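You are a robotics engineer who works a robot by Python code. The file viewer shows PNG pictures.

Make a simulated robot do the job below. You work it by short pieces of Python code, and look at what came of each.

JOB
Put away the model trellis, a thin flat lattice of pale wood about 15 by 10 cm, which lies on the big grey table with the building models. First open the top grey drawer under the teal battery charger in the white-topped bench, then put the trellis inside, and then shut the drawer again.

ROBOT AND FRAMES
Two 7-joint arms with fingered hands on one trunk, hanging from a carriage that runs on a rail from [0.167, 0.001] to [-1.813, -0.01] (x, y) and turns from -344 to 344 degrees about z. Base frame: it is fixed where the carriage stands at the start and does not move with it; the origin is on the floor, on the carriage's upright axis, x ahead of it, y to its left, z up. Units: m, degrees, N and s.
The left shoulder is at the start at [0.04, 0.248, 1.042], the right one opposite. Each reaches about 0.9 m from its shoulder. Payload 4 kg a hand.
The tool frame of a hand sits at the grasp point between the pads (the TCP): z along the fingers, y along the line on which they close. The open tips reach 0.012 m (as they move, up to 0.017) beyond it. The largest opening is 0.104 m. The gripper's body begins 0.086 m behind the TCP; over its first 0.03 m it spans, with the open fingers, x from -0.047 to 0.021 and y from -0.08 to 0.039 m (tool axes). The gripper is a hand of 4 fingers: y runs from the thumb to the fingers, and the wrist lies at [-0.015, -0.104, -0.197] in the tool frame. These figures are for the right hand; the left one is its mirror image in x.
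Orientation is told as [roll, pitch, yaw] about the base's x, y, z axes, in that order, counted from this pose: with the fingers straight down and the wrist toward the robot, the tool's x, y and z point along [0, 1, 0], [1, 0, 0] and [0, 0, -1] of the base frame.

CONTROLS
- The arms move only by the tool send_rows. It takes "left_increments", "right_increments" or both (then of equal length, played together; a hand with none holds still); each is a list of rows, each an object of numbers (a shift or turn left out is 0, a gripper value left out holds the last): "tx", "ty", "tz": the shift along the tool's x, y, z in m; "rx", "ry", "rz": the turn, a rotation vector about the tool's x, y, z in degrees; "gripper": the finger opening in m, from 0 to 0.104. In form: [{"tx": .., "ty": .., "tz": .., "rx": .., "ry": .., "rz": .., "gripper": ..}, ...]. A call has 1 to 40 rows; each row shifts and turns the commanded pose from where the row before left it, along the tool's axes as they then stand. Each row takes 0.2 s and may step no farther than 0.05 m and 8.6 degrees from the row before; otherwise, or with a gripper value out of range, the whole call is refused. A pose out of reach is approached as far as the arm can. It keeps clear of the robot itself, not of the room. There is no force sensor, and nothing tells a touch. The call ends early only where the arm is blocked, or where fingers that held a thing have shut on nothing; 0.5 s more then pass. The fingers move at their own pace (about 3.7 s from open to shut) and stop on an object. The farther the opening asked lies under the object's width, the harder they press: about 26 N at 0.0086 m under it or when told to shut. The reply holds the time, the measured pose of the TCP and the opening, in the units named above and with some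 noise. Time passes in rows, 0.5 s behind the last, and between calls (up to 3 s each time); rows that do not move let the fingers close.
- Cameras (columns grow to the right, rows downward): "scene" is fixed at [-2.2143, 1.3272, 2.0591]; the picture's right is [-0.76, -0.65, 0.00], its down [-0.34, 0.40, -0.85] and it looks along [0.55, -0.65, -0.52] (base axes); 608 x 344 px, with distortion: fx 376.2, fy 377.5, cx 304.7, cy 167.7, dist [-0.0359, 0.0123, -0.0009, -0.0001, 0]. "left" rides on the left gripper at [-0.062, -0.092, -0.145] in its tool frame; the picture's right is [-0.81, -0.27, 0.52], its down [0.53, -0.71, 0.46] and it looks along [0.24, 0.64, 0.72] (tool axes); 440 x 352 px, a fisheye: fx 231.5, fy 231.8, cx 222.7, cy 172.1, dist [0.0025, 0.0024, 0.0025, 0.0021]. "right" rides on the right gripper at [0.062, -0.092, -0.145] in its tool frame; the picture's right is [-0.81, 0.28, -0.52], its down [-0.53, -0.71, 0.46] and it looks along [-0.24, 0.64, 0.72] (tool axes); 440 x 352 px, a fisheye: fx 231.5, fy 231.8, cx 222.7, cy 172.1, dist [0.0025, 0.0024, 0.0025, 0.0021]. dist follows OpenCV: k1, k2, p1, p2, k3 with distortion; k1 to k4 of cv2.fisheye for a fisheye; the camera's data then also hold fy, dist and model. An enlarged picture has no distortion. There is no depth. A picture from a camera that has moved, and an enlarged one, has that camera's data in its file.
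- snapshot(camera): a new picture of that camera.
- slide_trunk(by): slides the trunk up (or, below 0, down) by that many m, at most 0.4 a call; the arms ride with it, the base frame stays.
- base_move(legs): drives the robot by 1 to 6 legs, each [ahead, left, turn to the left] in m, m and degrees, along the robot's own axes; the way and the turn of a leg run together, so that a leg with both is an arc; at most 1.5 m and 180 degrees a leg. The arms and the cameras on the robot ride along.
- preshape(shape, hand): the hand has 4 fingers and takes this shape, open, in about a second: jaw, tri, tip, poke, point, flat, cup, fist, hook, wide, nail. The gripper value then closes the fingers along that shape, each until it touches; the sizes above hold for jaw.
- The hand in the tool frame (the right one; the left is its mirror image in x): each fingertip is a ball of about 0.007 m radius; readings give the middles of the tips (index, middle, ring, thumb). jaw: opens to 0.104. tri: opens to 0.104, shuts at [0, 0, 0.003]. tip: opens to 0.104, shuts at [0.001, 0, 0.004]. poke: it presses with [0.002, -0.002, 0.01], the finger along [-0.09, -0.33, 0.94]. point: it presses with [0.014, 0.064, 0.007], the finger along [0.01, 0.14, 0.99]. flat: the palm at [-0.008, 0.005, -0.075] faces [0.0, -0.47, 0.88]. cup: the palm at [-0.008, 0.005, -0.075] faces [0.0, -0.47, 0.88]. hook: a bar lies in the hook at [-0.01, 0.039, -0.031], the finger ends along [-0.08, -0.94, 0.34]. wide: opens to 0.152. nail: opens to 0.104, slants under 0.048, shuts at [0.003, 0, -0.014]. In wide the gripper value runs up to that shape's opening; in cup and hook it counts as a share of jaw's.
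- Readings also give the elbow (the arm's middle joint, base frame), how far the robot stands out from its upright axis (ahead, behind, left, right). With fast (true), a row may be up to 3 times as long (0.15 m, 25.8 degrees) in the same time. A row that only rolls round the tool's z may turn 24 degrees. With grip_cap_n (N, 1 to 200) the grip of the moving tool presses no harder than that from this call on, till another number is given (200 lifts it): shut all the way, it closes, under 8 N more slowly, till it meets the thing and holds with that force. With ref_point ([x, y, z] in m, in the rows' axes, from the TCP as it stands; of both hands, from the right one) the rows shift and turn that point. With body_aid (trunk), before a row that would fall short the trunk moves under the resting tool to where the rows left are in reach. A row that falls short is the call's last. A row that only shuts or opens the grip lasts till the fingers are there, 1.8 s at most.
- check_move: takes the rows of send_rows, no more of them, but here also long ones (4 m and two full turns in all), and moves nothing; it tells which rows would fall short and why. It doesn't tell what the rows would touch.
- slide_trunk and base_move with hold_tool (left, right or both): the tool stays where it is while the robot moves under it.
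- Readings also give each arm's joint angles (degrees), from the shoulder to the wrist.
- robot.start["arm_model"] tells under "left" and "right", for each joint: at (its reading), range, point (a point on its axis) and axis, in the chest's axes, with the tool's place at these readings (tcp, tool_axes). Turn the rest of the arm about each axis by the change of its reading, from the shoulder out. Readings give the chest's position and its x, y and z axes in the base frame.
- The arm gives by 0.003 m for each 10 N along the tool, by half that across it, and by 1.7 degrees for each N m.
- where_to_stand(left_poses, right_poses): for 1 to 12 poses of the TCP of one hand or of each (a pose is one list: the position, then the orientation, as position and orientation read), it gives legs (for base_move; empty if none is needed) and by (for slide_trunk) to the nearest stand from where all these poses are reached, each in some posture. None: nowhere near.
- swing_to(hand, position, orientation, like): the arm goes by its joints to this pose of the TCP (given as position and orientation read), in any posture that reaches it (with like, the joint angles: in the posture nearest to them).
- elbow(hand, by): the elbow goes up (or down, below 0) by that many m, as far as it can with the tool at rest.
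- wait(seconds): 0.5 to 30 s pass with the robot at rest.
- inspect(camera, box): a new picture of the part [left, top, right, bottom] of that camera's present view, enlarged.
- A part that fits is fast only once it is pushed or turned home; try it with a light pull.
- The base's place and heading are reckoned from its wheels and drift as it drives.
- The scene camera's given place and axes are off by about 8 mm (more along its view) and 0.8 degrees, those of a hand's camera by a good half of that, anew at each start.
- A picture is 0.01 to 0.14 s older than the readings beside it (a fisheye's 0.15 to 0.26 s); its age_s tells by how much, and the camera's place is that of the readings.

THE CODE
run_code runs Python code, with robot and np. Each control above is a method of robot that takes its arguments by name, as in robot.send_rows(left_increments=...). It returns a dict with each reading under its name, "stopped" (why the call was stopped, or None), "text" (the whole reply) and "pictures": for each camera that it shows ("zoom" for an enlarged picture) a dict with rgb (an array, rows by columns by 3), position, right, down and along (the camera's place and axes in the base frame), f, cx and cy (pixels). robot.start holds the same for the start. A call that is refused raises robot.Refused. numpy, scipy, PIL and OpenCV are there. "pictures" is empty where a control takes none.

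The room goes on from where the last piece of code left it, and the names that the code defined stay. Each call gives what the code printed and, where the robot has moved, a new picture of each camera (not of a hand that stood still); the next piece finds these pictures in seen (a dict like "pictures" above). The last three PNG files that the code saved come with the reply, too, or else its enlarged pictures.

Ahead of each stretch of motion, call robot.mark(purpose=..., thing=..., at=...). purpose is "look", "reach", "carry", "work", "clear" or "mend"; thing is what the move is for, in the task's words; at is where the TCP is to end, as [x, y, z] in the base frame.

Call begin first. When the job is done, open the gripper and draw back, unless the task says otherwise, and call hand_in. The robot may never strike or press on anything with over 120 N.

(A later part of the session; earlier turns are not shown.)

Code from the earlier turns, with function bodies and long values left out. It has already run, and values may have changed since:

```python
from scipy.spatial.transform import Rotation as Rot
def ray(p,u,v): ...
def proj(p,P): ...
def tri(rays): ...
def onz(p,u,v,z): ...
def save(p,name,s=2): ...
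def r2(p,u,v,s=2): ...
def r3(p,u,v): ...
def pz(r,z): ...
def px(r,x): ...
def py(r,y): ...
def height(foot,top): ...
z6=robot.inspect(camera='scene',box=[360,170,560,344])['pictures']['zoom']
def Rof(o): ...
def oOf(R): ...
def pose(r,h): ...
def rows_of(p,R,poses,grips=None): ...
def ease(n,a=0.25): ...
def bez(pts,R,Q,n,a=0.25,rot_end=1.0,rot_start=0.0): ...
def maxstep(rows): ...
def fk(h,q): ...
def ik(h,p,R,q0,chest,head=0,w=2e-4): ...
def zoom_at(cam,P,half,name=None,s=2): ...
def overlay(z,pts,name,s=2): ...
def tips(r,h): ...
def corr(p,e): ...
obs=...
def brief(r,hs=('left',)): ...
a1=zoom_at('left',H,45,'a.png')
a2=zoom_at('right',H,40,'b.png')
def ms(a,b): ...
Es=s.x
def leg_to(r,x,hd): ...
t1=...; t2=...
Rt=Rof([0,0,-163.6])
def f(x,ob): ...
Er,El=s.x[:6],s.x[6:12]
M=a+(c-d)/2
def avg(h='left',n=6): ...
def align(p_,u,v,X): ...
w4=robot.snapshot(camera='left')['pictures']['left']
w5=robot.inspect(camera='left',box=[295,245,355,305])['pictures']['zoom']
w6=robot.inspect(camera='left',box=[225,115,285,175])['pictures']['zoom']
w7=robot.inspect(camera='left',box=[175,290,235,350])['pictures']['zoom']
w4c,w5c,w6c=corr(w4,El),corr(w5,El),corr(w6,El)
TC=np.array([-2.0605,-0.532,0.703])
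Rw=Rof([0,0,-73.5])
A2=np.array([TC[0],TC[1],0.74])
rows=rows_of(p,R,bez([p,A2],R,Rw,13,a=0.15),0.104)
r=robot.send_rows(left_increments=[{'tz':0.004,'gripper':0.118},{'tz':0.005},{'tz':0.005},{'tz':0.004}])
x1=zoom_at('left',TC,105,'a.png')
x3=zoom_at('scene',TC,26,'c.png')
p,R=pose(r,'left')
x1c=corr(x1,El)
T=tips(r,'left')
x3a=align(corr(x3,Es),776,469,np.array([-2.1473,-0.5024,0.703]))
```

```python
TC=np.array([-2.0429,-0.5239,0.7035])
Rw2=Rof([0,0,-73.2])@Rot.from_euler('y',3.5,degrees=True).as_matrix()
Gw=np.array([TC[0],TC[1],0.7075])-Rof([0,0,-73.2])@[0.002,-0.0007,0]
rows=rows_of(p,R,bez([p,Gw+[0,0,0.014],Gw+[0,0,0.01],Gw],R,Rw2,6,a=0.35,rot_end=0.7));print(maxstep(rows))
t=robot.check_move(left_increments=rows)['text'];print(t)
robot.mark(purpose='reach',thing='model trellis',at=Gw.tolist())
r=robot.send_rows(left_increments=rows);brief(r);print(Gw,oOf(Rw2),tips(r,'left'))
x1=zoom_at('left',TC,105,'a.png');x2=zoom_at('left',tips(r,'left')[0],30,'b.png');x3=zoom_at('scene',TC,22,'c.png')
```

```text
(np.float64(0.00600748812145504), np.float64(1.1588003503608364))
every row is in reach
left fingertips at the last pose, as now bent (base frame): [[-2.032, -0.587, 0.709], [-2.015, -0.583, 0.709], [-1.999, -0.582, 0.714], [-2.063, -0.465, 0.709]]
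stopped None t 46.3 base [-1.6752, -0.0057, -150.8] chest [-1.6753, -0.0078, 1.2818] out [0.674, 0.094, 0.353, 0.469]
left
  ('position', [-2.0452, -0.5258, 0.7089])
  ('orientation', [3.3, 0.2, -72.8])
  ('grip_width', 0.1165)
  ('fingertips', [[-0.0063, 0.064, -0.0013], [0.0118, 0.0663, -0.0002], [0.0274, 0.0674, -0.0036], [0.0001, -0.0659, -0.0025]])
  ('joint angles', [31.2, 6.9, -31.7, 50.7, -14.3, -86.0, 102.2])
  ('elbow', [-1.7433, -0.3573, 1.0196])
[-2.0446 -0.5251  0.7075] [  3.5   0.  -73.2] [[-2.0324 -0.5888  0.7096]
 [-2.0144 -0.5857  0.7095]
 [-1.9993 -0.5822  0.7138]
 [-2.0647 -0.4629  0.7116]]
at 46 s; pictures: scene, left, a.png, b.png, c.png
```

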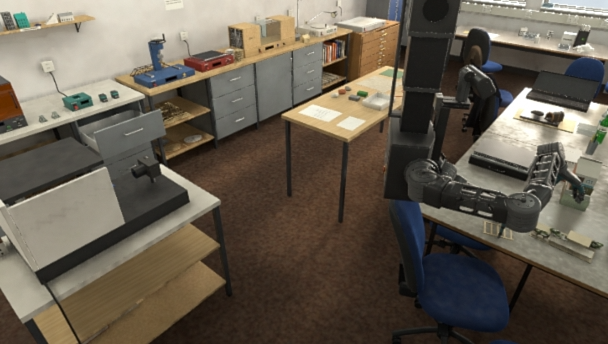

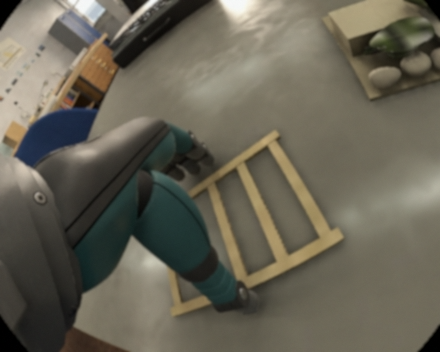

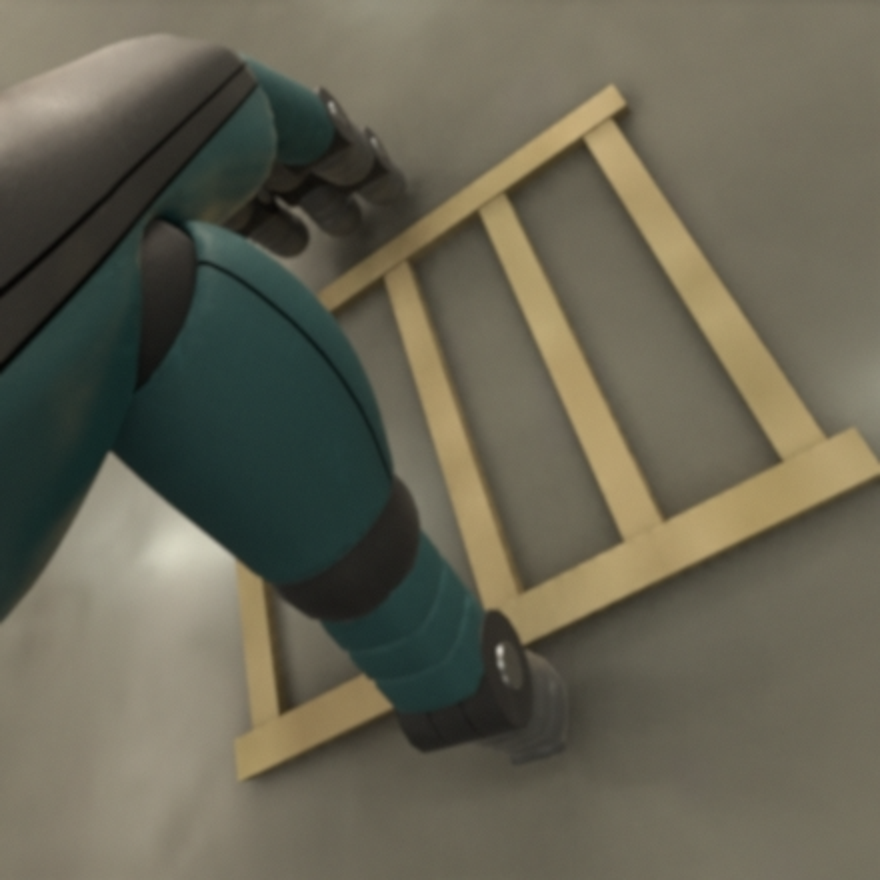

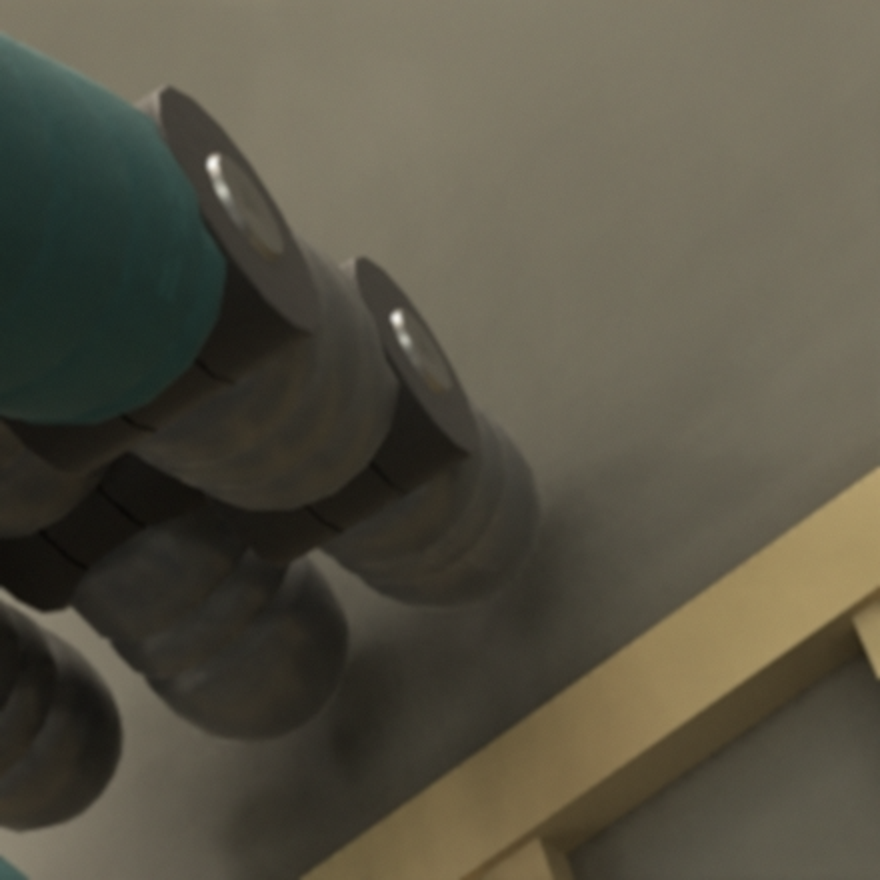

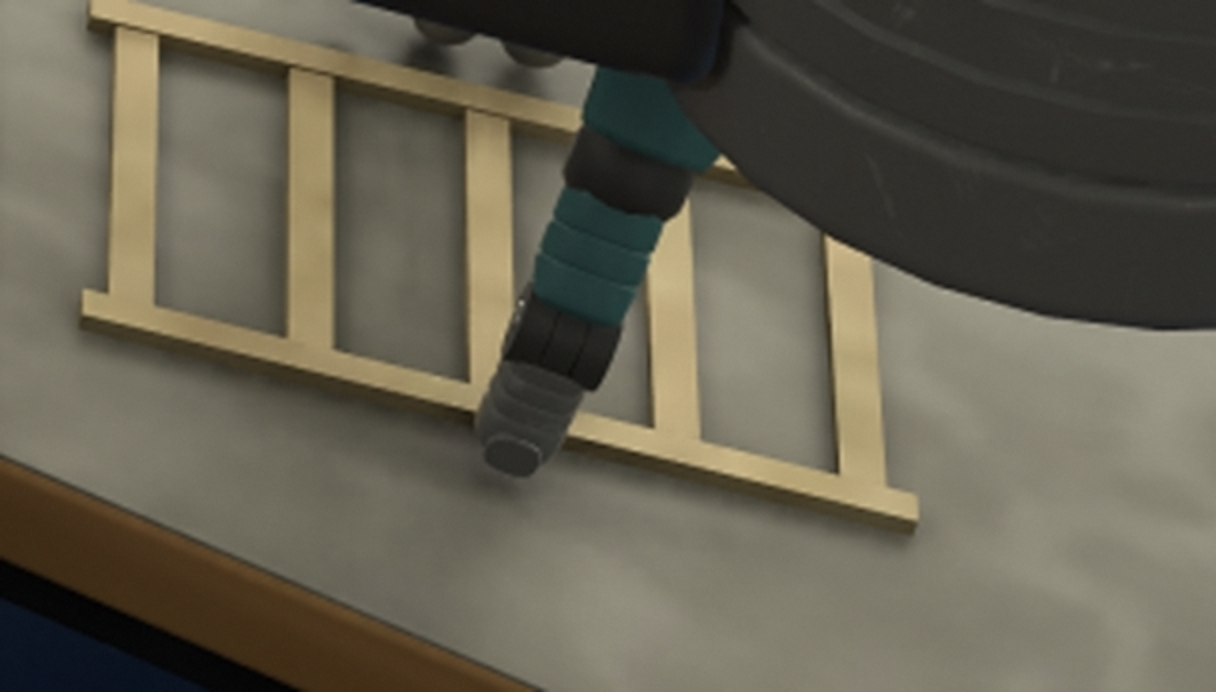

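```python
r=robot.send_rows(left_increments=[{'tz':0.0025},{'gripper':0.09},{},{}],grip_cap_n=5);brief(r);print(tips(r,'left'))
x1=zoom_at('left',TC,105,'a.png');x2=zoom_at('left',tips(r,'left')[0],30,'b.png');x3=zoom_at('scene',TC,22,'c.png')
```

```text
stopped None t 47.9 base [-1.6751, -0.0057, -150.8] chest [-1.6755, -0.0084, 1.2818] out [0.675, 0.094, 0.35, 0.468]
left
  ('position', [-2.0456, -0.5288, 0.7102])
  ('orientation', [3.3, -0.4, -72.8])
  ('grip_width', 0.0984)
  ('fingertips', [[-0.0057, 0.057, 0.002], [0.0111, 0.0577, 0.003], [0.0266, 0.0509, -0.0003], [0.001, -0.0574, 0.0023]])
  ('joint angles', [31.5, 6.8, -31.8, 50.3, -14.7, -86.0, 102.5])
  ('elbow', [-1.748, -0.3597, 1.0192])
[[-2.0341 -0.5849  0.7083]
 [-2.0178 -0.5806  0.7082]
 [-2.0052 -0.5696  0.7124]
 [-2.0615 -0.4736  0.7076]]
at 48 s; pictures: scene, left, a.png, b.png, c.png
```

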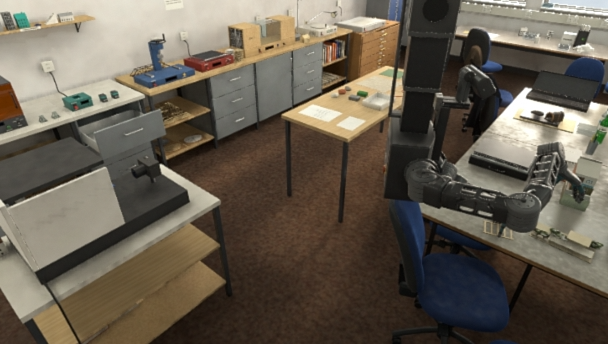

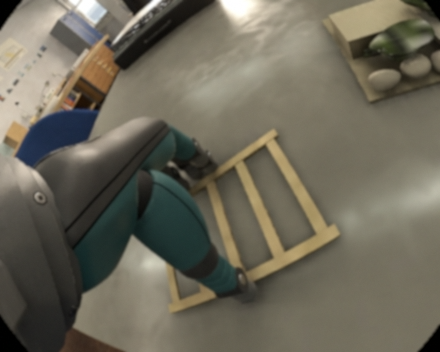

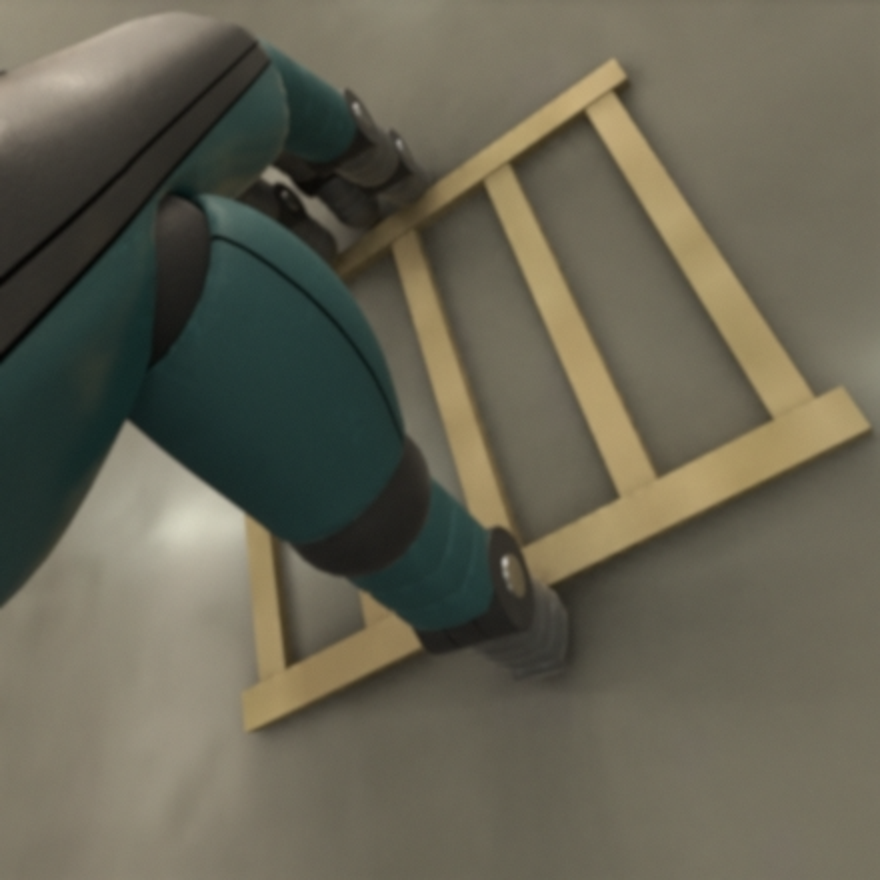

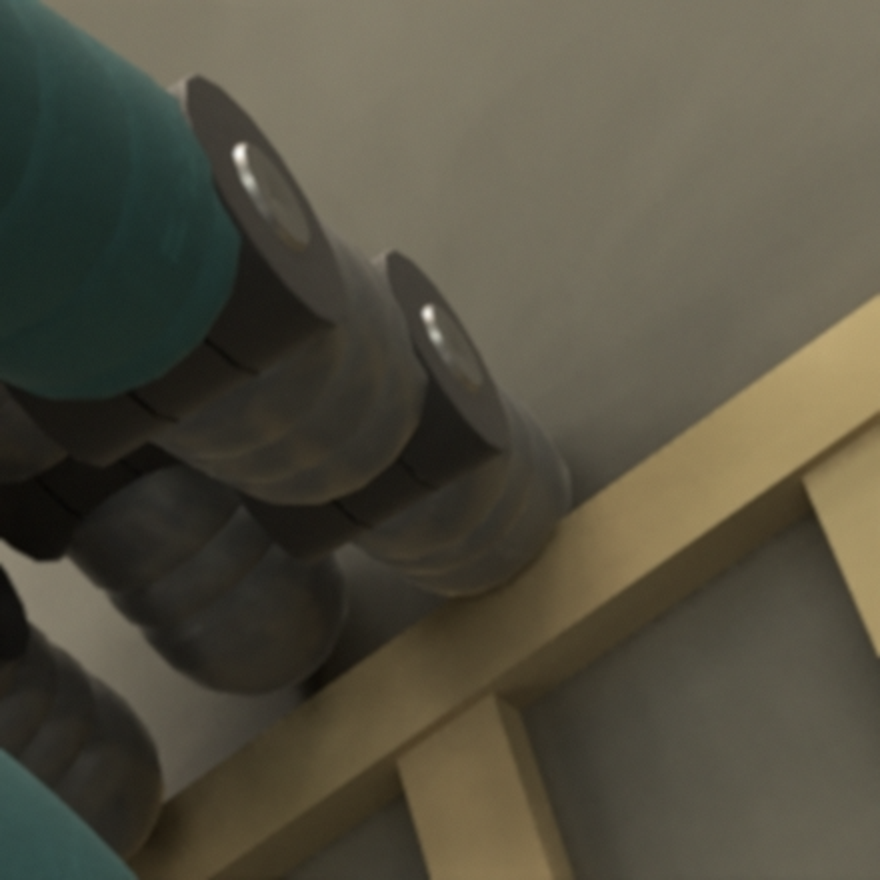

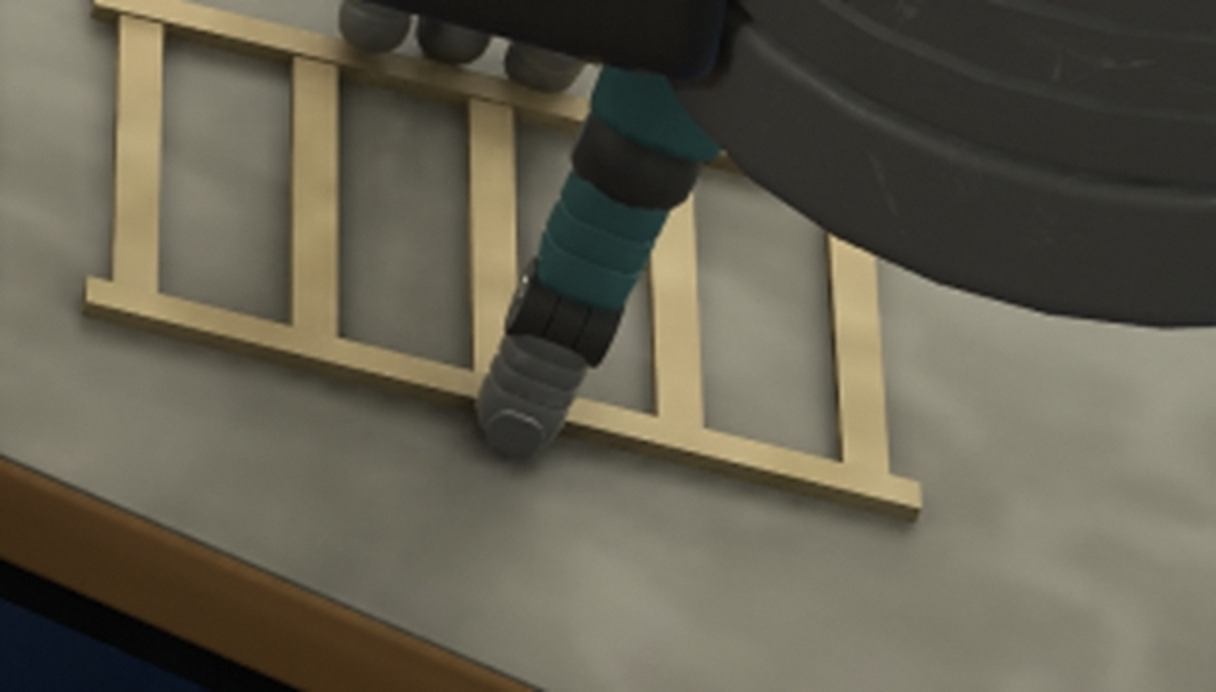

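```python
p,R=pose(r,'left')
robot.mark(purpose='carry',thing='model trellis',at=(p+[0,0,0.014]).tolist())
rows=rows_of(p,R,[(p+[0,0,h],R) for h in (0.004,0.009,0.014,0.018)])
r=robot.send_rows(left_increments=rows);brief(r);print(tips(r,'left'))
y1=zoom_at('left',TC,105,'a.png');y2=zoom_at('left',tips(r,'left')[0],30,'b.png');y3=zoom_at('scene',TC,22,'c.png')
```

```text
stopped None t 49.2 base [-1.6751, -0.0057, -150.8] chest [-1.6768, -0.0086, 1.2825] out [0.674, 0.094, 0.356, 0.469]
left
  ('position', [-2.0452, -0.5264, 0.7229])
  ('orientation', [3.3, 0.3, -72.8])
  ('grip_width', 0.0906)
  ('fingertips', [[-0.0066, 0.0518, 0.0034], [0.0111, 0.0517, 0.004], [0.0269, 0.0518, -0.0001], [-0.0003, -0.0519, 0.0041]])
  ('joint angles', [31.0, 8.5, -32.7, 54.5, -12.7, -88.7, 101.8])
  ('elbow', [-1.7396, -0.3639, 1.0196])
[[-2.036  -0.5778  0.7189]
 [-2.0191 -0.5724  0.7193]
 [-2.0042 -0.568   0.7243]
 [-2.0606 -0.4768  0.7191]]
at 49 s; pictures: scene, left, a.png, b.png, c.png
```

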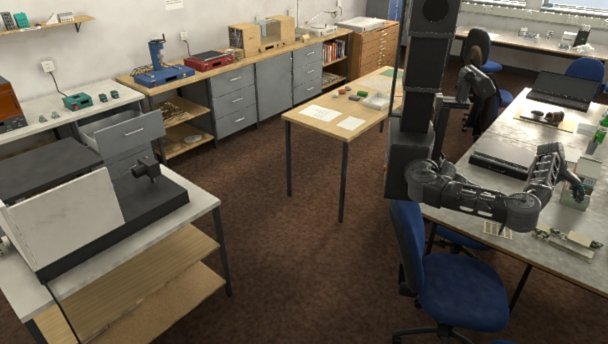

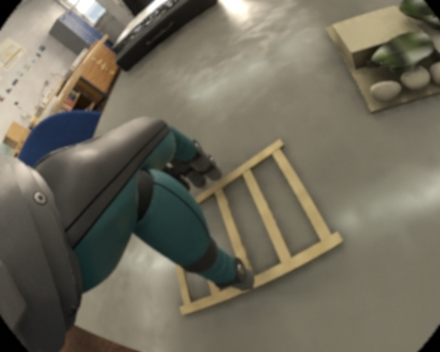

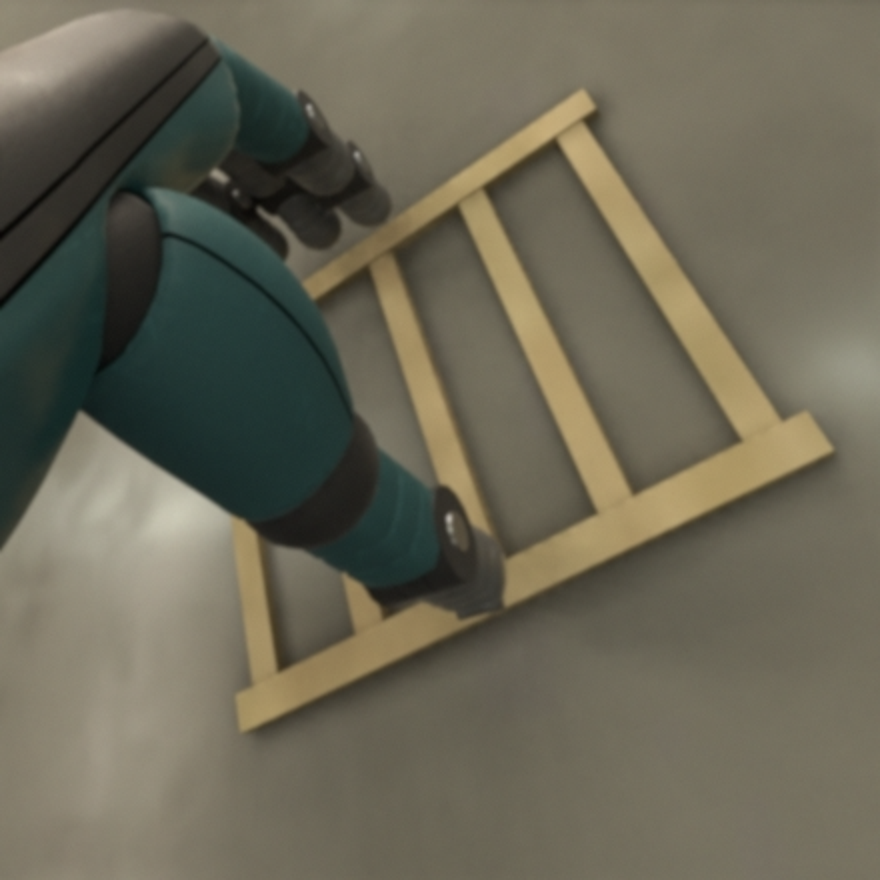

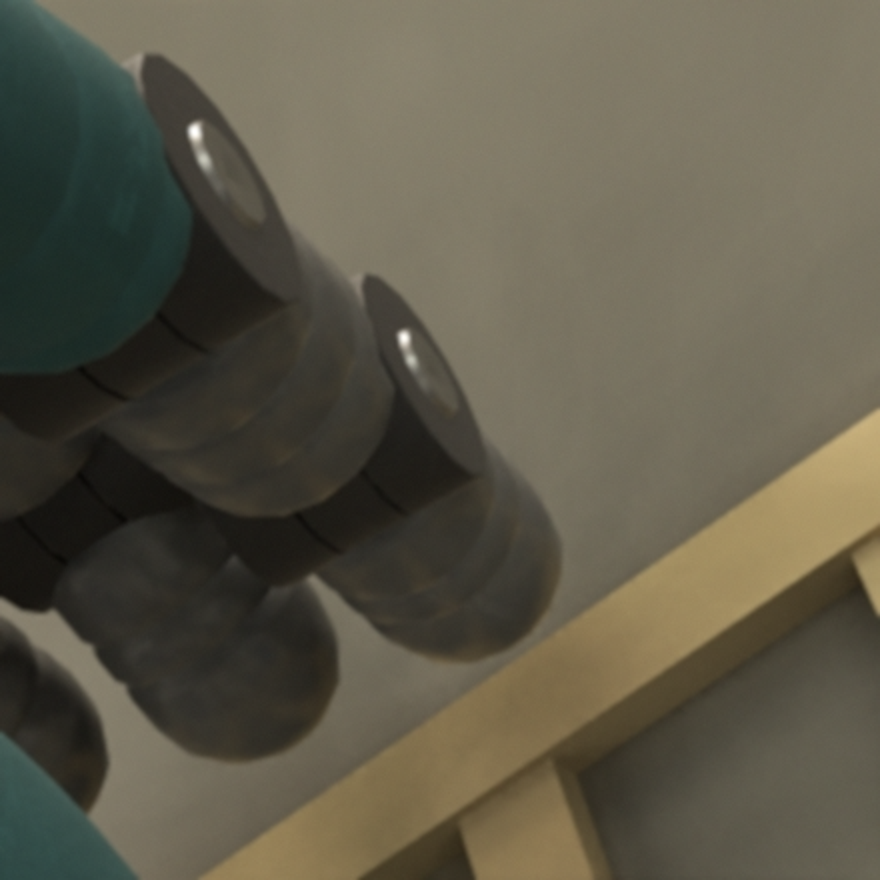

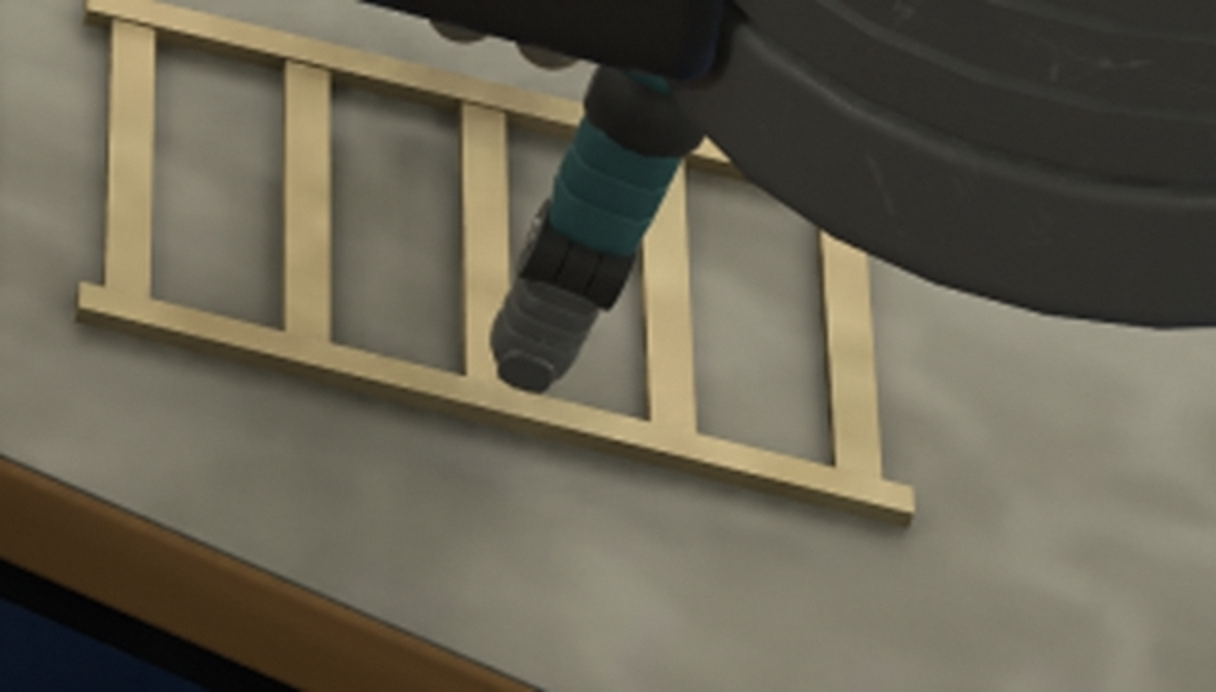

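```python
g1=robot.snapshot(camera='left')['pictures']['left'];g2=robot.snapshot(camera='right')['pictures']['right']
save(g1,'a.png',3);save(g2,'b.png',3)
y1c=corr(y1,El);zt=0.7045
C=np.array([pz(r2(y1c,*q),zt) for q in ((584,88),(835,449),(241,734))]);print(C,np.linalg.norm(C[1]-C[2]),np.linalg.norm(C[1]-C[0]),(C[0]+C[2])/2,np.degrees(np.arctan2(*(C[1]-C[2])[1::-1])))
print('edge by left',[pz(r3(w4c,*q),.701) for q in ((968,150),(1118,390),(1240,680),(1308,960))])
print('edge by right',[pz(r2(corr(t2,Er),*q),.701) for q in ((135,878),(500,700),(878,525))])
print('edge by left far',[pz(r2(corr(t1,El),*q),.701) for q in ((617,0),(878,862))])
o,d=r2(corr(t2,Er),500,735);print('underside',py((o,d),-0.405))
z6c=corr(z6,Es)
for n,q in dict(top=(375,73),nearL=(322,130),near_mid=(370,310),near_bot=(420,478),far_top=(432,110),far_mid=(464,250),bot_front=(458,470)).items():
    print(n,[py(r2(z6c,*q),y).round(3) for y in (0.05,-0.15,-0.35)])
```

```text
[[-2.0988 -0.5957  0.7045]
 [-2.1295 -0.495   0.7045]
 [-1.9872 -0.4512  0.7045]] 0.14894166393489994 0.10526726297912546 [-2.043  -0.5234  0.7045] -162.8655271319088
edge by left [array([-2.2293, -0.4031,  0.701 ]), array([-2.1031, -0.404 ,  0.701 ]), array([-2.0233, -0.4038,  0.701 ]), array([-1.963, -0.403,  0.701])]
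edge by right [array([-1.9707, -0.403 ,  0.701 ]), array([-2.0461, -0.4046,  0.701 ]), array([-2.1485, -0.4035,  0.701 ])]
edge by left far [array([-2.1765, -0.4044,  0.701 ]), array([-1.9335, -0.4038,  0.701 ])]
underside [-2.0367 -0.405   0.6562]
top [array([-1.693,  0.05 ,  1.132]), array([-1.611, -0.15 ,  0.987]), array([-1.529, -0.35 ,  0.842])]
nearL [array([-1.642,  0.05 ,  1.028]), array([-1.552, -0.15 ,  0.867]), array([-1.462, -0.35 ,  0.706])]
near_mid [array([-1.736,  0.05 ,  0.806]), array([-1.662, -0.15 ,  0.61 ]), array([-1.587, -0.35 ,  0.414])]
near_bot [array([-1.838,  0.05 ,  0.587]), array([-1.779, -0.15 ,  0.356]), array([-1.721, -0.35 ,  0.126])]
far_top [array([-1.763,  0.05 ,  1.115]), array([-1.692, -0.15 ,  0.967]), array([-1.621, -0.35 ,  0.82 ])]
far_mid [array([-1.828,  0.05 ,  0.954]), array([-1.768, -0.15 ,  0.782]), array([-1.708, -0.35 ,  0.609])]
bot_front [array([-1.88 ,  0.05 ,  0.633]), array([-1.827, -0.15 ,  0.41 ]), array([-1.775, -0.35 ,  0.187])]
at 49 s; pictures: a.png, b.png
```

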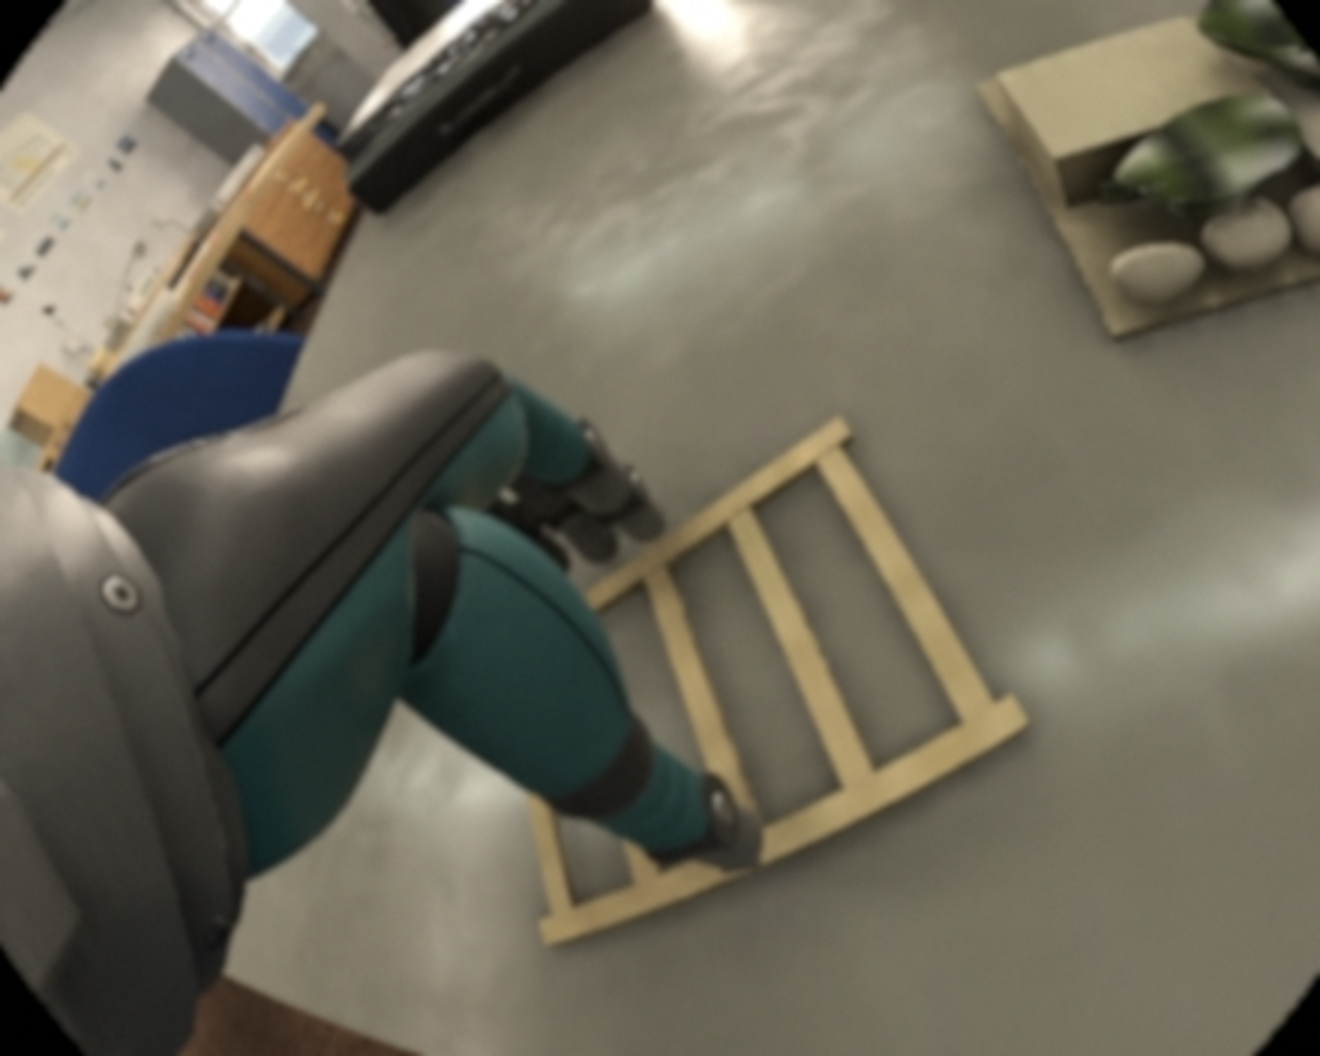

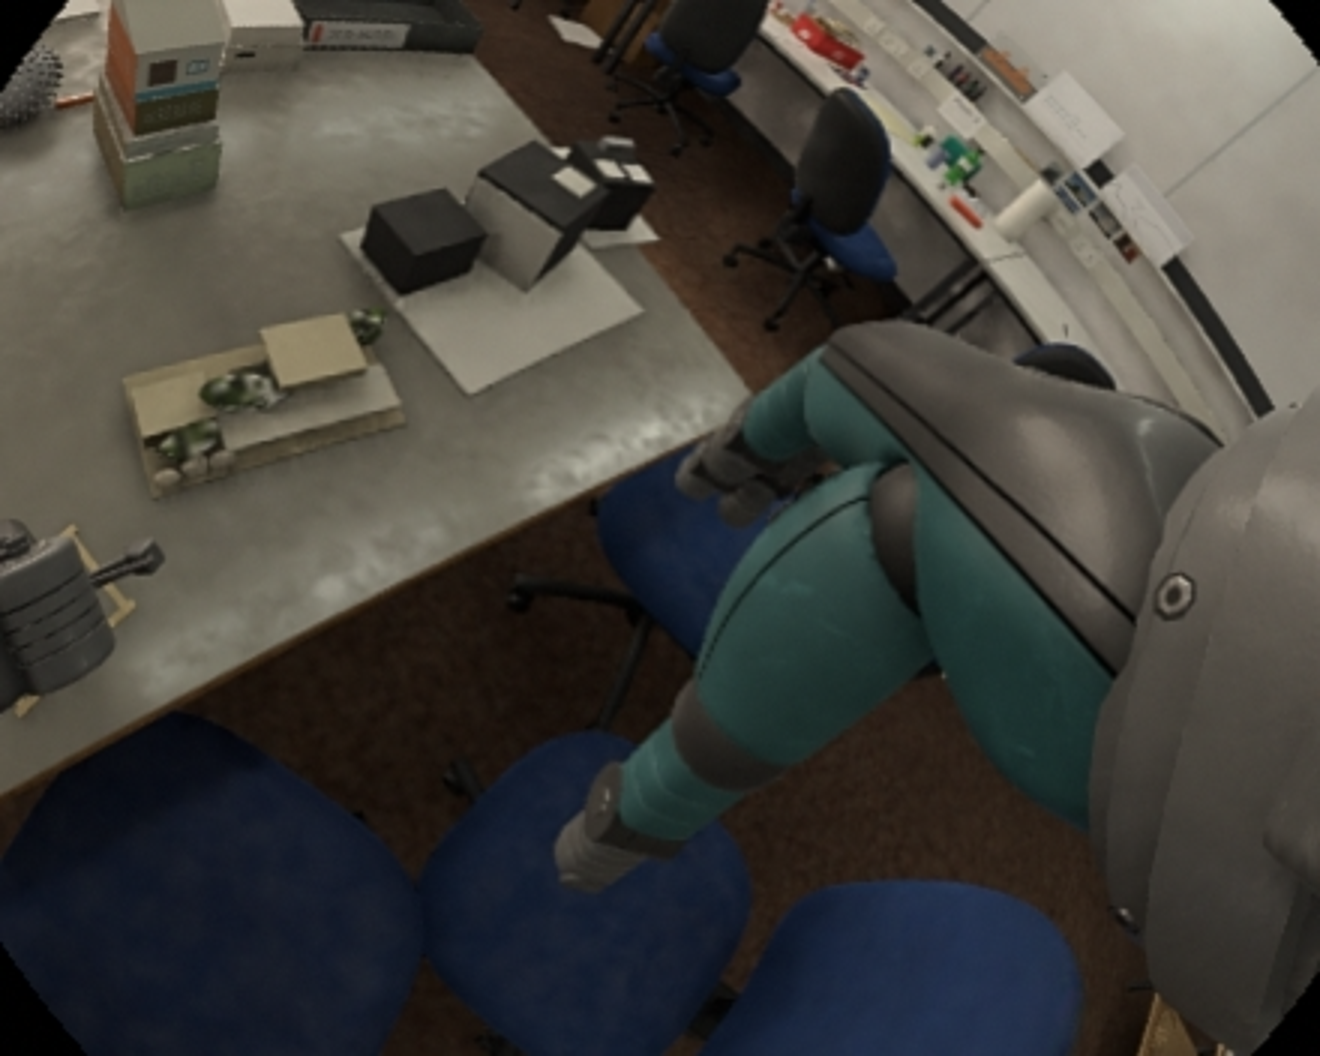

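```python
a1o,a2o=obs[8][1],obs[9][1]
for n,A_,B_,pp,oo in (('idx DIP .04',(a1o,249,53),(a2o,568,456),[0.7567,0.1655,0.7549],[0.1,-65,-0.3]),('thumb IP .04',(a1o,335,470),(a2o,467,627),[0.7567,0.1655,0.7549],[0.1,-65,-0.3]),
   ('idx DIP 0',(a1,522,240),(a2,582,507),[0.8126,0.1663,0.7253],[0.4,-64.6,-0.5]),('idx PIP 0',(a1,368,15),(a2,552,496),[0.8126,0.1663,0.7253],[0.4,-64.6,-0.5]),('thumb IP 0',(a1,558,548),(a2,511,594),[0.8126,0.1663,0.7253],[0.4,-64.6,-0.5])):
    X,e=tri([r2(corr(A_[0],El),*A_[1:]),r2(corr(B_[0],Er),*B_[1:])]);print(n,Rof(oo).T@(X-pp),e[0])
for bx in (-1.79,):
  for tx_ in (-2.0,-2.03):
    q=r['left_joint angles'];chs=np.array([bx,-0.009,1.281])
    for P_,o in (([-2.045,-0.526,0.71],[0,0,-73]),([tx_,-0.424,0.71],[0,0,-90]),([tx_,-0.40,0.705],[0,-30,-90]),([tx_,-0.385,0.703],[0,-60,-90]),([tx_,-0.385,0.703],[0,-65,-90])):
        q,e,pts=ik('left',P_,Rof(o),q,chs,-150.8);print(tx_,o,q.round(0),round(e,4),pts[3].round(2),pts[5].round(2))
```

```text
idx DIP .04 [-0.0143  0.0351 -0.012 ] 0.00020243640275908174
thumb IP .04 [-0.0087 -0.0373 -0.0201] 0.0007498273301233615
idx DIP 0 [-0.0116  0.0143 -0.0084] 0.0007709094534765649
idx PIP 0 [-0.0145  0.023  -0.0323] 0.000421710807078914
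thumb IP 0 [-0.0078 -0.0155 -0.0148] 0.0001787384886715028
-2.0 [0, 0, -73] [ 10.  22. -29.  83. -12. -91. 104.] 0.0 [-1.72 -0.38  0.98] [-2.06 -0.42  0.91]
-2.0 [0, 0, -90] [ -3.  28. -38. 102. -16. -90. 103.] 0.0 [-1.64 -0.37  0.99] [-1.99 -0.32  0.91]
-2.0 [0, -30, -90] [   1.   19.  -55.   86.  -48. -102.  117.] 0.0 [-1.69 -0.33  0.97] [-1.99 -0.21  0.82]
-2.0 [0, -60, -90] [   8.    4.  -64.   49.  -65. -115.  131.] 0.0 [-1.76 -0.27  0.96] [-1.99 -0.16  0.71]
-2.0 [0, -65, -90] [   9.   -1.  -60.   39.  -72. -115.  135.] 0.0 [-1.78 -0.25  0.96] [-1.99 -0.16  0.69]
-2.03 [0, 0, -73] [ 10.  22. -29.  83. -12. -91. 104.] 0.0 [-1.72 -0.38  0.98] [-2.06 -0.42  0.91]
-2.03 [0, 0, -90] [  1.  25. -39.  98. -16. -90. 102.] 0.0 [-1.67 -0.36  0.98] [-2.02 -0.32  0.91]
-2.03 [0, -30, -90] [   5.   16.  -56.   81.  -46. -102.  116.] 0.0 [-1.71 -0.33  0.97] [-2.02 -0.21  0.82]
-2.03 [0, -60, -90] [  13.   -1.  -66.   41.  -62. -114.  133.] 0.0 [-1.79 -0.26  0.97] [-2.02 -0.16  0.71]
-2.03 [0, -65, -90] [  15.   -7.  -66.   27.  -63. -114.  139.] 0.0 [-1.82 -0.24  0.98] [-2.02 -0.16  0.69]
at 49 s; pictures: none, as the robot has not moved
```

```python
sil=[r2(z6c,*q) for q in ((375,73),(410,85),(432,110),(452,170),(464,250),(455,350),(458,470))]
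def chair_d(X):
    best=9
    for o,d in sil:
        for y in np.linspace(-0.4,0.05,19):
            Q=py((o,d),y)
            if Q[2]<1.03: best=min(best,np.linalg.norm(Q-X))
    return best
for bx in (-1.675,-1.775,-1.80):
  for tx_ in (-2.03,-2.06):
    q=r['left_joint angles'];chs=np.array([bx,-0.009,1.281])
    for P_,o in (([-2.045,-0.526,0.71],[0,0,-73]),([tx_-0.018,-0.421,0.71],[0,0,-120]),([tx_,-0.39,0.705],[0,-30,-120]),([tx_,-0.39,0.703],[0,-62,-120])):
        q,e,pts=ik('left',P_,Rof(o),q,chs,-150.8);print(bx,tx_,o,q.round(0),round(e,4),pts[3].round(2),pts[5].round(2),[round(chair_d(pts[3]*(1-t)+pts[5]*t),3) for t in (0,.5,1)])
```

```text
-1.675 -2.03 [0, 0, -73] [ 29.   9. -33.  55. -14. -85. 105.] 0.0 [-1.73 -0.36  1.01] [-2.06 -0.42  0.91] [np.float64(0.179), np.float64(0.281), np.float64(0.411)]
-1.675 -2.03 [0, 0, -120] [ 19.  22. -48.  82.  -8. -71.  81.] 0.0 [-1.64 -0.39  0.99] [-1.98 -0.34  0.91] [np.float64(0.149), np.float64(0.202), np.float64(0.306)]
-1.675 -2.03 [0, -30, -120] [ 15.  19. -64.  77. -47. -78. 109.] 0.0 [-1.63 -0.36  0.98] [-1.92 -0.23  0.82] [np.float64(0.118), np.float64(0.121), np.float64(0.181)]
-1.675 -2.03 [0, -62, -120] [ 20.   2. -78.  37. -69. -94. 137.] 0.0 [-1.7  -0.29  0.98] [-1.91 -0.2   0.7 ] [np.float64(0.096), np.float64(0.098), np.float64(0.152)]
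-1.675 -2.06 [0, 0, -73] [ 29.   9. -33.  55. -14. -85. 105.] 0.0 [-1.73 -0.36  1.01] [-2.06 -0.42  0.91] [np.float64(0.179), np.float64(0.281), np.float64(0.411)]
-1.675 -2.06 [0, 0, -120] [ 22.  17. -48.  75.  -9. -69.  79.] 0.0 [-1.67 -0.38  1.  ] [-2.01 -0.34  0.91] [np.float64(0.155), np.float64(0.224), np.float64(0.332)]
-1.675 -2.06 [0, -30, -120] [ 18.  15. -64.  72. -46. -76. 108.] 0.0 [-1.66 -0.35  0.98] [-1.95 -0.23  0.82] [np.float64(0.121), np.float64(0.137), np.float64(0.207)]
-1.675 -2.06 [0, -62, -120] [ 24.  -6. -80.  23. -66. -90. 142.] 0.0001 [-1.74 -0.25  0.99] [-1.94 -0.2   0.7 ] [np.float64(0.104), np.float64(0.124), np.float64(0.175)]
-1.775 -2.03 [0, 0, -73] [ 12.  21. -30.  80. -12. -90. 104.] 0.0 [-1.72 -0.38  0.98] [-2.06 -0.42  0.91] [np.float64(0.166), np.float64(0.276), np.float64(0.411)]
-1.775 -2.03 [0, 0, -120] [  5.  33. -45.  99. -11. -72.  84.] 0.0 [-1.65 -0.41  1.  ] [-1.98 -0.34  0.91] [np.float64(0.168), np.float64(0.21), np.float64(0.306)]
-1.775 -2.03 [0, -30, -120] [  1.  29. -61.  92. -53. -80. 110.] 0.0 [-1.64 -0.37  0.99] [-1.92 -0.23  0.82] [np.float64(0.133), np.float64(0.13), np.float64(0.181)]
-1.775 -2.03 [0, -62, -120] [  7.  16. -72.  59. -79. -98. 132.] 0.0 [-1.7  -0.32  0.96] [-1.91 -0.2   0.7 ] [np.float64(0.112), np.float64(0.104), np.float64(0.152)]
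-1.775 -2.06 [0, 0, -73] [ 12.  21. -30.  80. -12. -90. 104.] 0.0 [-1.72 -0.38  0.98] [-2.06 -0.42  0.91] [np.float64(0.166), np.float64(0.276), np.float64(0.411)]
-1.775 -2.06 [0, 0, -120] [  9.  30. -46.  95. -10. -72.  82.] 0.0 [-1.68 -0.4   0.99] [-2.01 -0.34  0.91] [np.float64(0.168), np.float64(0.23), np.float64(0.332)]
-1.775 -2.06 [0, -30, -120] [  5.  26. -61.  88. -51. -79. 109.] 0.0 [-1.67 -0.37  0.98] [-1.95 -0.23  0.82] [np.float64(0.136), np.float64(0.145), np.float64(0.207)]
-1.775 -2.06 [0, -62, -120] [ 11.  13. -74.  54. -77. -97. 133.] 0.0 [-1.73 -0.32  0.97] [-1.94 -0.2   0.7 ] [np.float64(0.121), np.float64(0.129), np.float64(0.175)]
-1.8 -2.03 [0, 0, -73] [  8.  23. -29.  85. -12. -91. 104.] 0.0 [-1.72 -0.38  0.98] [-2.06 -0.42  0.91] [np.float64(0.167), np.float64(0.276), np.float64(0.411)]
-1.8 -2.03 [0, 0, -120] [  1.  36. -44. 103. -11. -71.  85.] 0.0 [-1.65 -0.41  1.01] [-1.98 -0.34  0.91] [np.float64(0.174), np.float64(0.213), np.float64(0.306)]
-1.8 -2.03 [0, -30, -120] [ -2.  31. -59.  95. -55. -80. 111.] 0.0 [-1.65 -0.38  0.99] [-1.92 -0.23  0.82] [np.float64(0.139), np.float64(0.132), np.float64(0.181)]
-1.8 -2.03 [0, -62, -120] [  4.  19. -71.  63. -81. -98. 133.] 0.0 [-1.7  -0.33  0.97] [-1.91 -0.2   0.7 ] [np.float64(0.115), np.float64(0.106), np.float64(0.152)]
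-1.8 -2.06 [0, 0, -73] [  8.  23. -29.  85. -12. -91. 104.] 0.0 [-1.72 -0.38  0.98] [-2.06 -0.42  0.91] [np.float64(0.167), np.float64(0.276), np.float64(0.411)]
-1.8 -2.06 [0, 0, -120] [  5.  32. -45.  99. -11. -72.  83.] 0.0 [-1.68 -0.4   1.  ] [-2.01 -0.34  0.91] [np.float64(0.174), np.float64(0.232), np.float64(0.332)]
-1.8 -2.06 [0, -30, -120] [  1.  29. -60.  92. -53. -79. 110.] 0.0 [-1.67 -0.37  0.98] [-1.95 -0.23  0.82] [np.float64(0.14), np.float64(0.147), np.float64(0.207)]
-1.8 -2.06 [0, -62, -120] [  7.  16. -72.  58. -79. -97. 132.] 0.0 [-1.73 -0.32  0.96] [-1.94 -0.2   0.7 ] [np.float64(0.125), np.float64(0.131), np.float64(0.175)]
at 49 s; pictures: none, as the robot has not moved
```

```python
robot.mark(purpose='mend',thing='model trellis',at=[-2.045,-0.526,0.712])
r=robot.base_move(legs=[leg_to(r,-1.785,r['robot x, y, heading'][2])],hold_tool='left');brief(r)
r=robot.preshape(shape='tri',hand='left');brief(r);print(tips(r,'left'))
y1=zoom_at('left',TC,105,'a.png')
```

```text
stopped None t 52.1 base [-1.7837, -0.0071, -150.8] chest [-1.7853, -0.0097, 1.2821] out [0.674, 0.094, 0.431, 0.469]
left
  ('position', [-2.0439, -0.5229, 0.7241])
  ('orientation', [3.3, 0.3, -72.8])
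  ('grip_width', 0.0906)
  ('fingertips', [[-0.0066, 0.0518, 0.0034], [0.0111, 0.0517, 0.004], [0.0269, 0.0518, -0.0001], [-0.001, -0.0526, 0.0032]])
  ('joint angles', [12.4, 21.5, -29.6, 82.6, -10.4, -94.9, 101.5])
  ('elbow', [-1.7257, -0.3813, 0.987])
stopped None t 53.0 base [-1.7838, -0.0071, -150.8] chest [-1.7857, -0.0099, 1.2821] out [0.674, 0.094, 0.431, 0.469]
left
  ('position', [-2.0443, -0.5248, 0.7242])
  ('orientation', [3.3, 0.3, -72.8])
  ('grip_width', 0.1026)
  ('fingertips', [[-0.0095, 0.0568, 0.003], [0.0093, 0.0585, 0.0042], [0.0243, -0.0072, -0.0533], [0.0, -0.0603, 0.0022]])
  ('joint angles', [12.4, 21.5, -29.6, 82.6, -10.4, -94.9, 101.5])
  ('elbow', [-1.7257, -0.3813, 0.987])
[[-2.0364 -0.5818  0.7204]
 [-2.0179 -0.5778  0.7202]
 [-2.0261 -0.5119  0.7788]
 [-2.062  -0.4671  0.7223]]
at 53 s; pictures: scene, right, left, a.png
```

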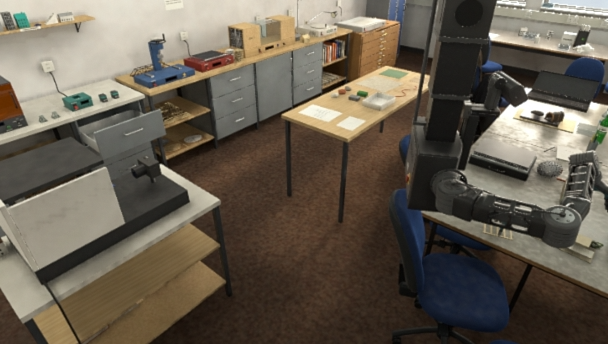

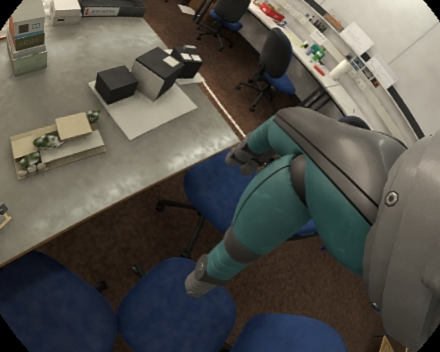

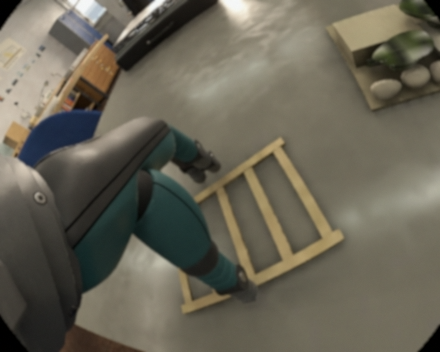

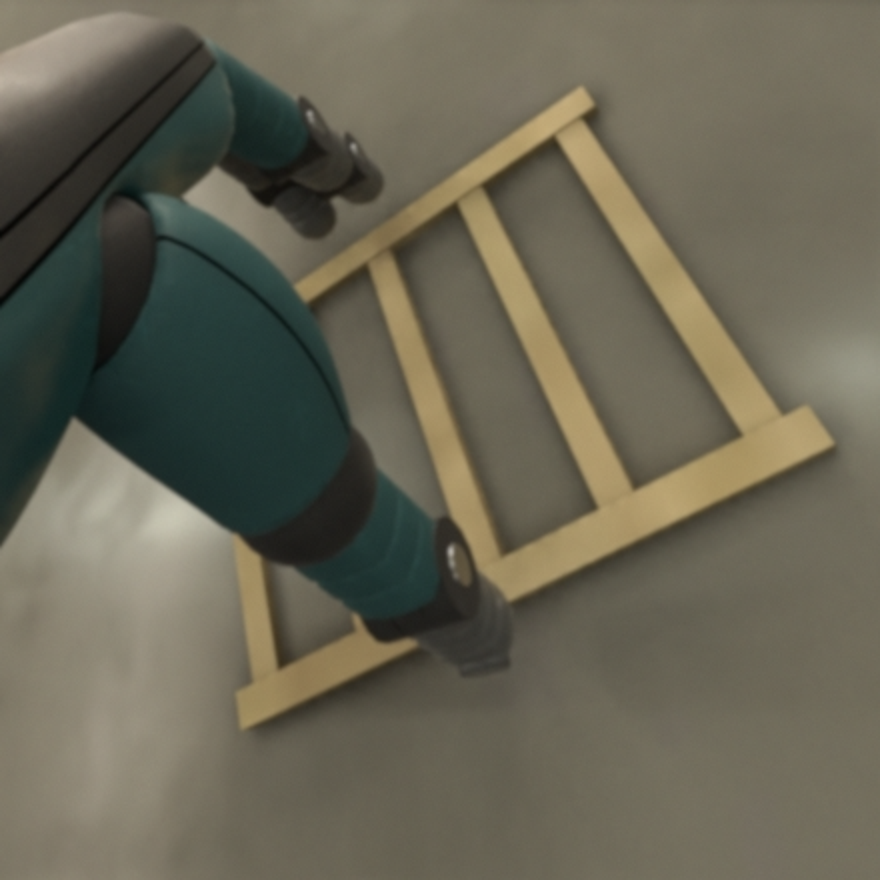

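```python
p,R=pose(r,'left');y1c=corr(y1,El)
C=np.array([pz(r2(y1c,*q),0.7045) for q in ((583,86),(836,442),(241,730))]);TC=(C[0]+C[2])/2;yw=np.degrees(np.arctan2(*(C[1]-C[2])[1::-1]))+90
print(TC,yw,R.T@(TC-p),np.linalg.norm(C[1]-C[2]))
Rd=Rof([3.3,-0.4,yw]);D0=np.array([TC[0],TC[1],0.7113])+Rof([0,0,yw])@[0,0.0012,0]
robot.mark(purpose='reach',thing='model trellis',at=D0.tolist())
rows=rows_of(p,R,bez([p,D0+[0,0,0.008],D0],R,Rd,3),0.104)+[{'gripper':0.097}]
r=robot.send_rows(left_increments=rows,grip_cap_n=5);brief(r);print(D0,tips(r,'left'))
y1=zoom_at('left',TC,105,'a.png');y2=zoom_at('left',tips(r,'left')[0],30,'b.png');y3=zoom_at('scene',TC,22,'c.png')
```

```text
[-2.0431 -0.5244  0.7045] -72.9733270043647 [0.0002 0.0001 0.0197] 0.14933468062161223
stopped None t 54.7 base [-1.7838, -0.0071, -150.8] chest [-1.7858, -0.0101, 1.2822] out [0.674, 0.094, 0.428, 0.468]
left
  ('position', [-2.0432, -0.5253, 0.7119])
  ('orientation', [3.3, -0.4, -72.7])
  ('grip_width', 0.0972)
  ('fingertips', [[-0.0088, 0.055, 0.0041], [0.0091, 0.0552, 0.0044], [0.025, -0.0076, -0.0588], [0.0007, -0.0569, 0.0022]])
  ('joint angles', [12.5, 20.9, -30.1, 80.4, -11.4, -93.3, 102.4])
  ('elbow', [-1.7267, -0.3761, 0.9868])
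[-2.0427 -0.5256  0.7113] [[-2.035  -0.5804  0.7077]
 [-2.0179 -0.5753  0.7084]
 [-2.025  -0.5112  0.772 ]
 [-2.0593 -0.4707  0.7093]]
at 55 s; pictures: scene, left, a.png, b.png, c.png
```

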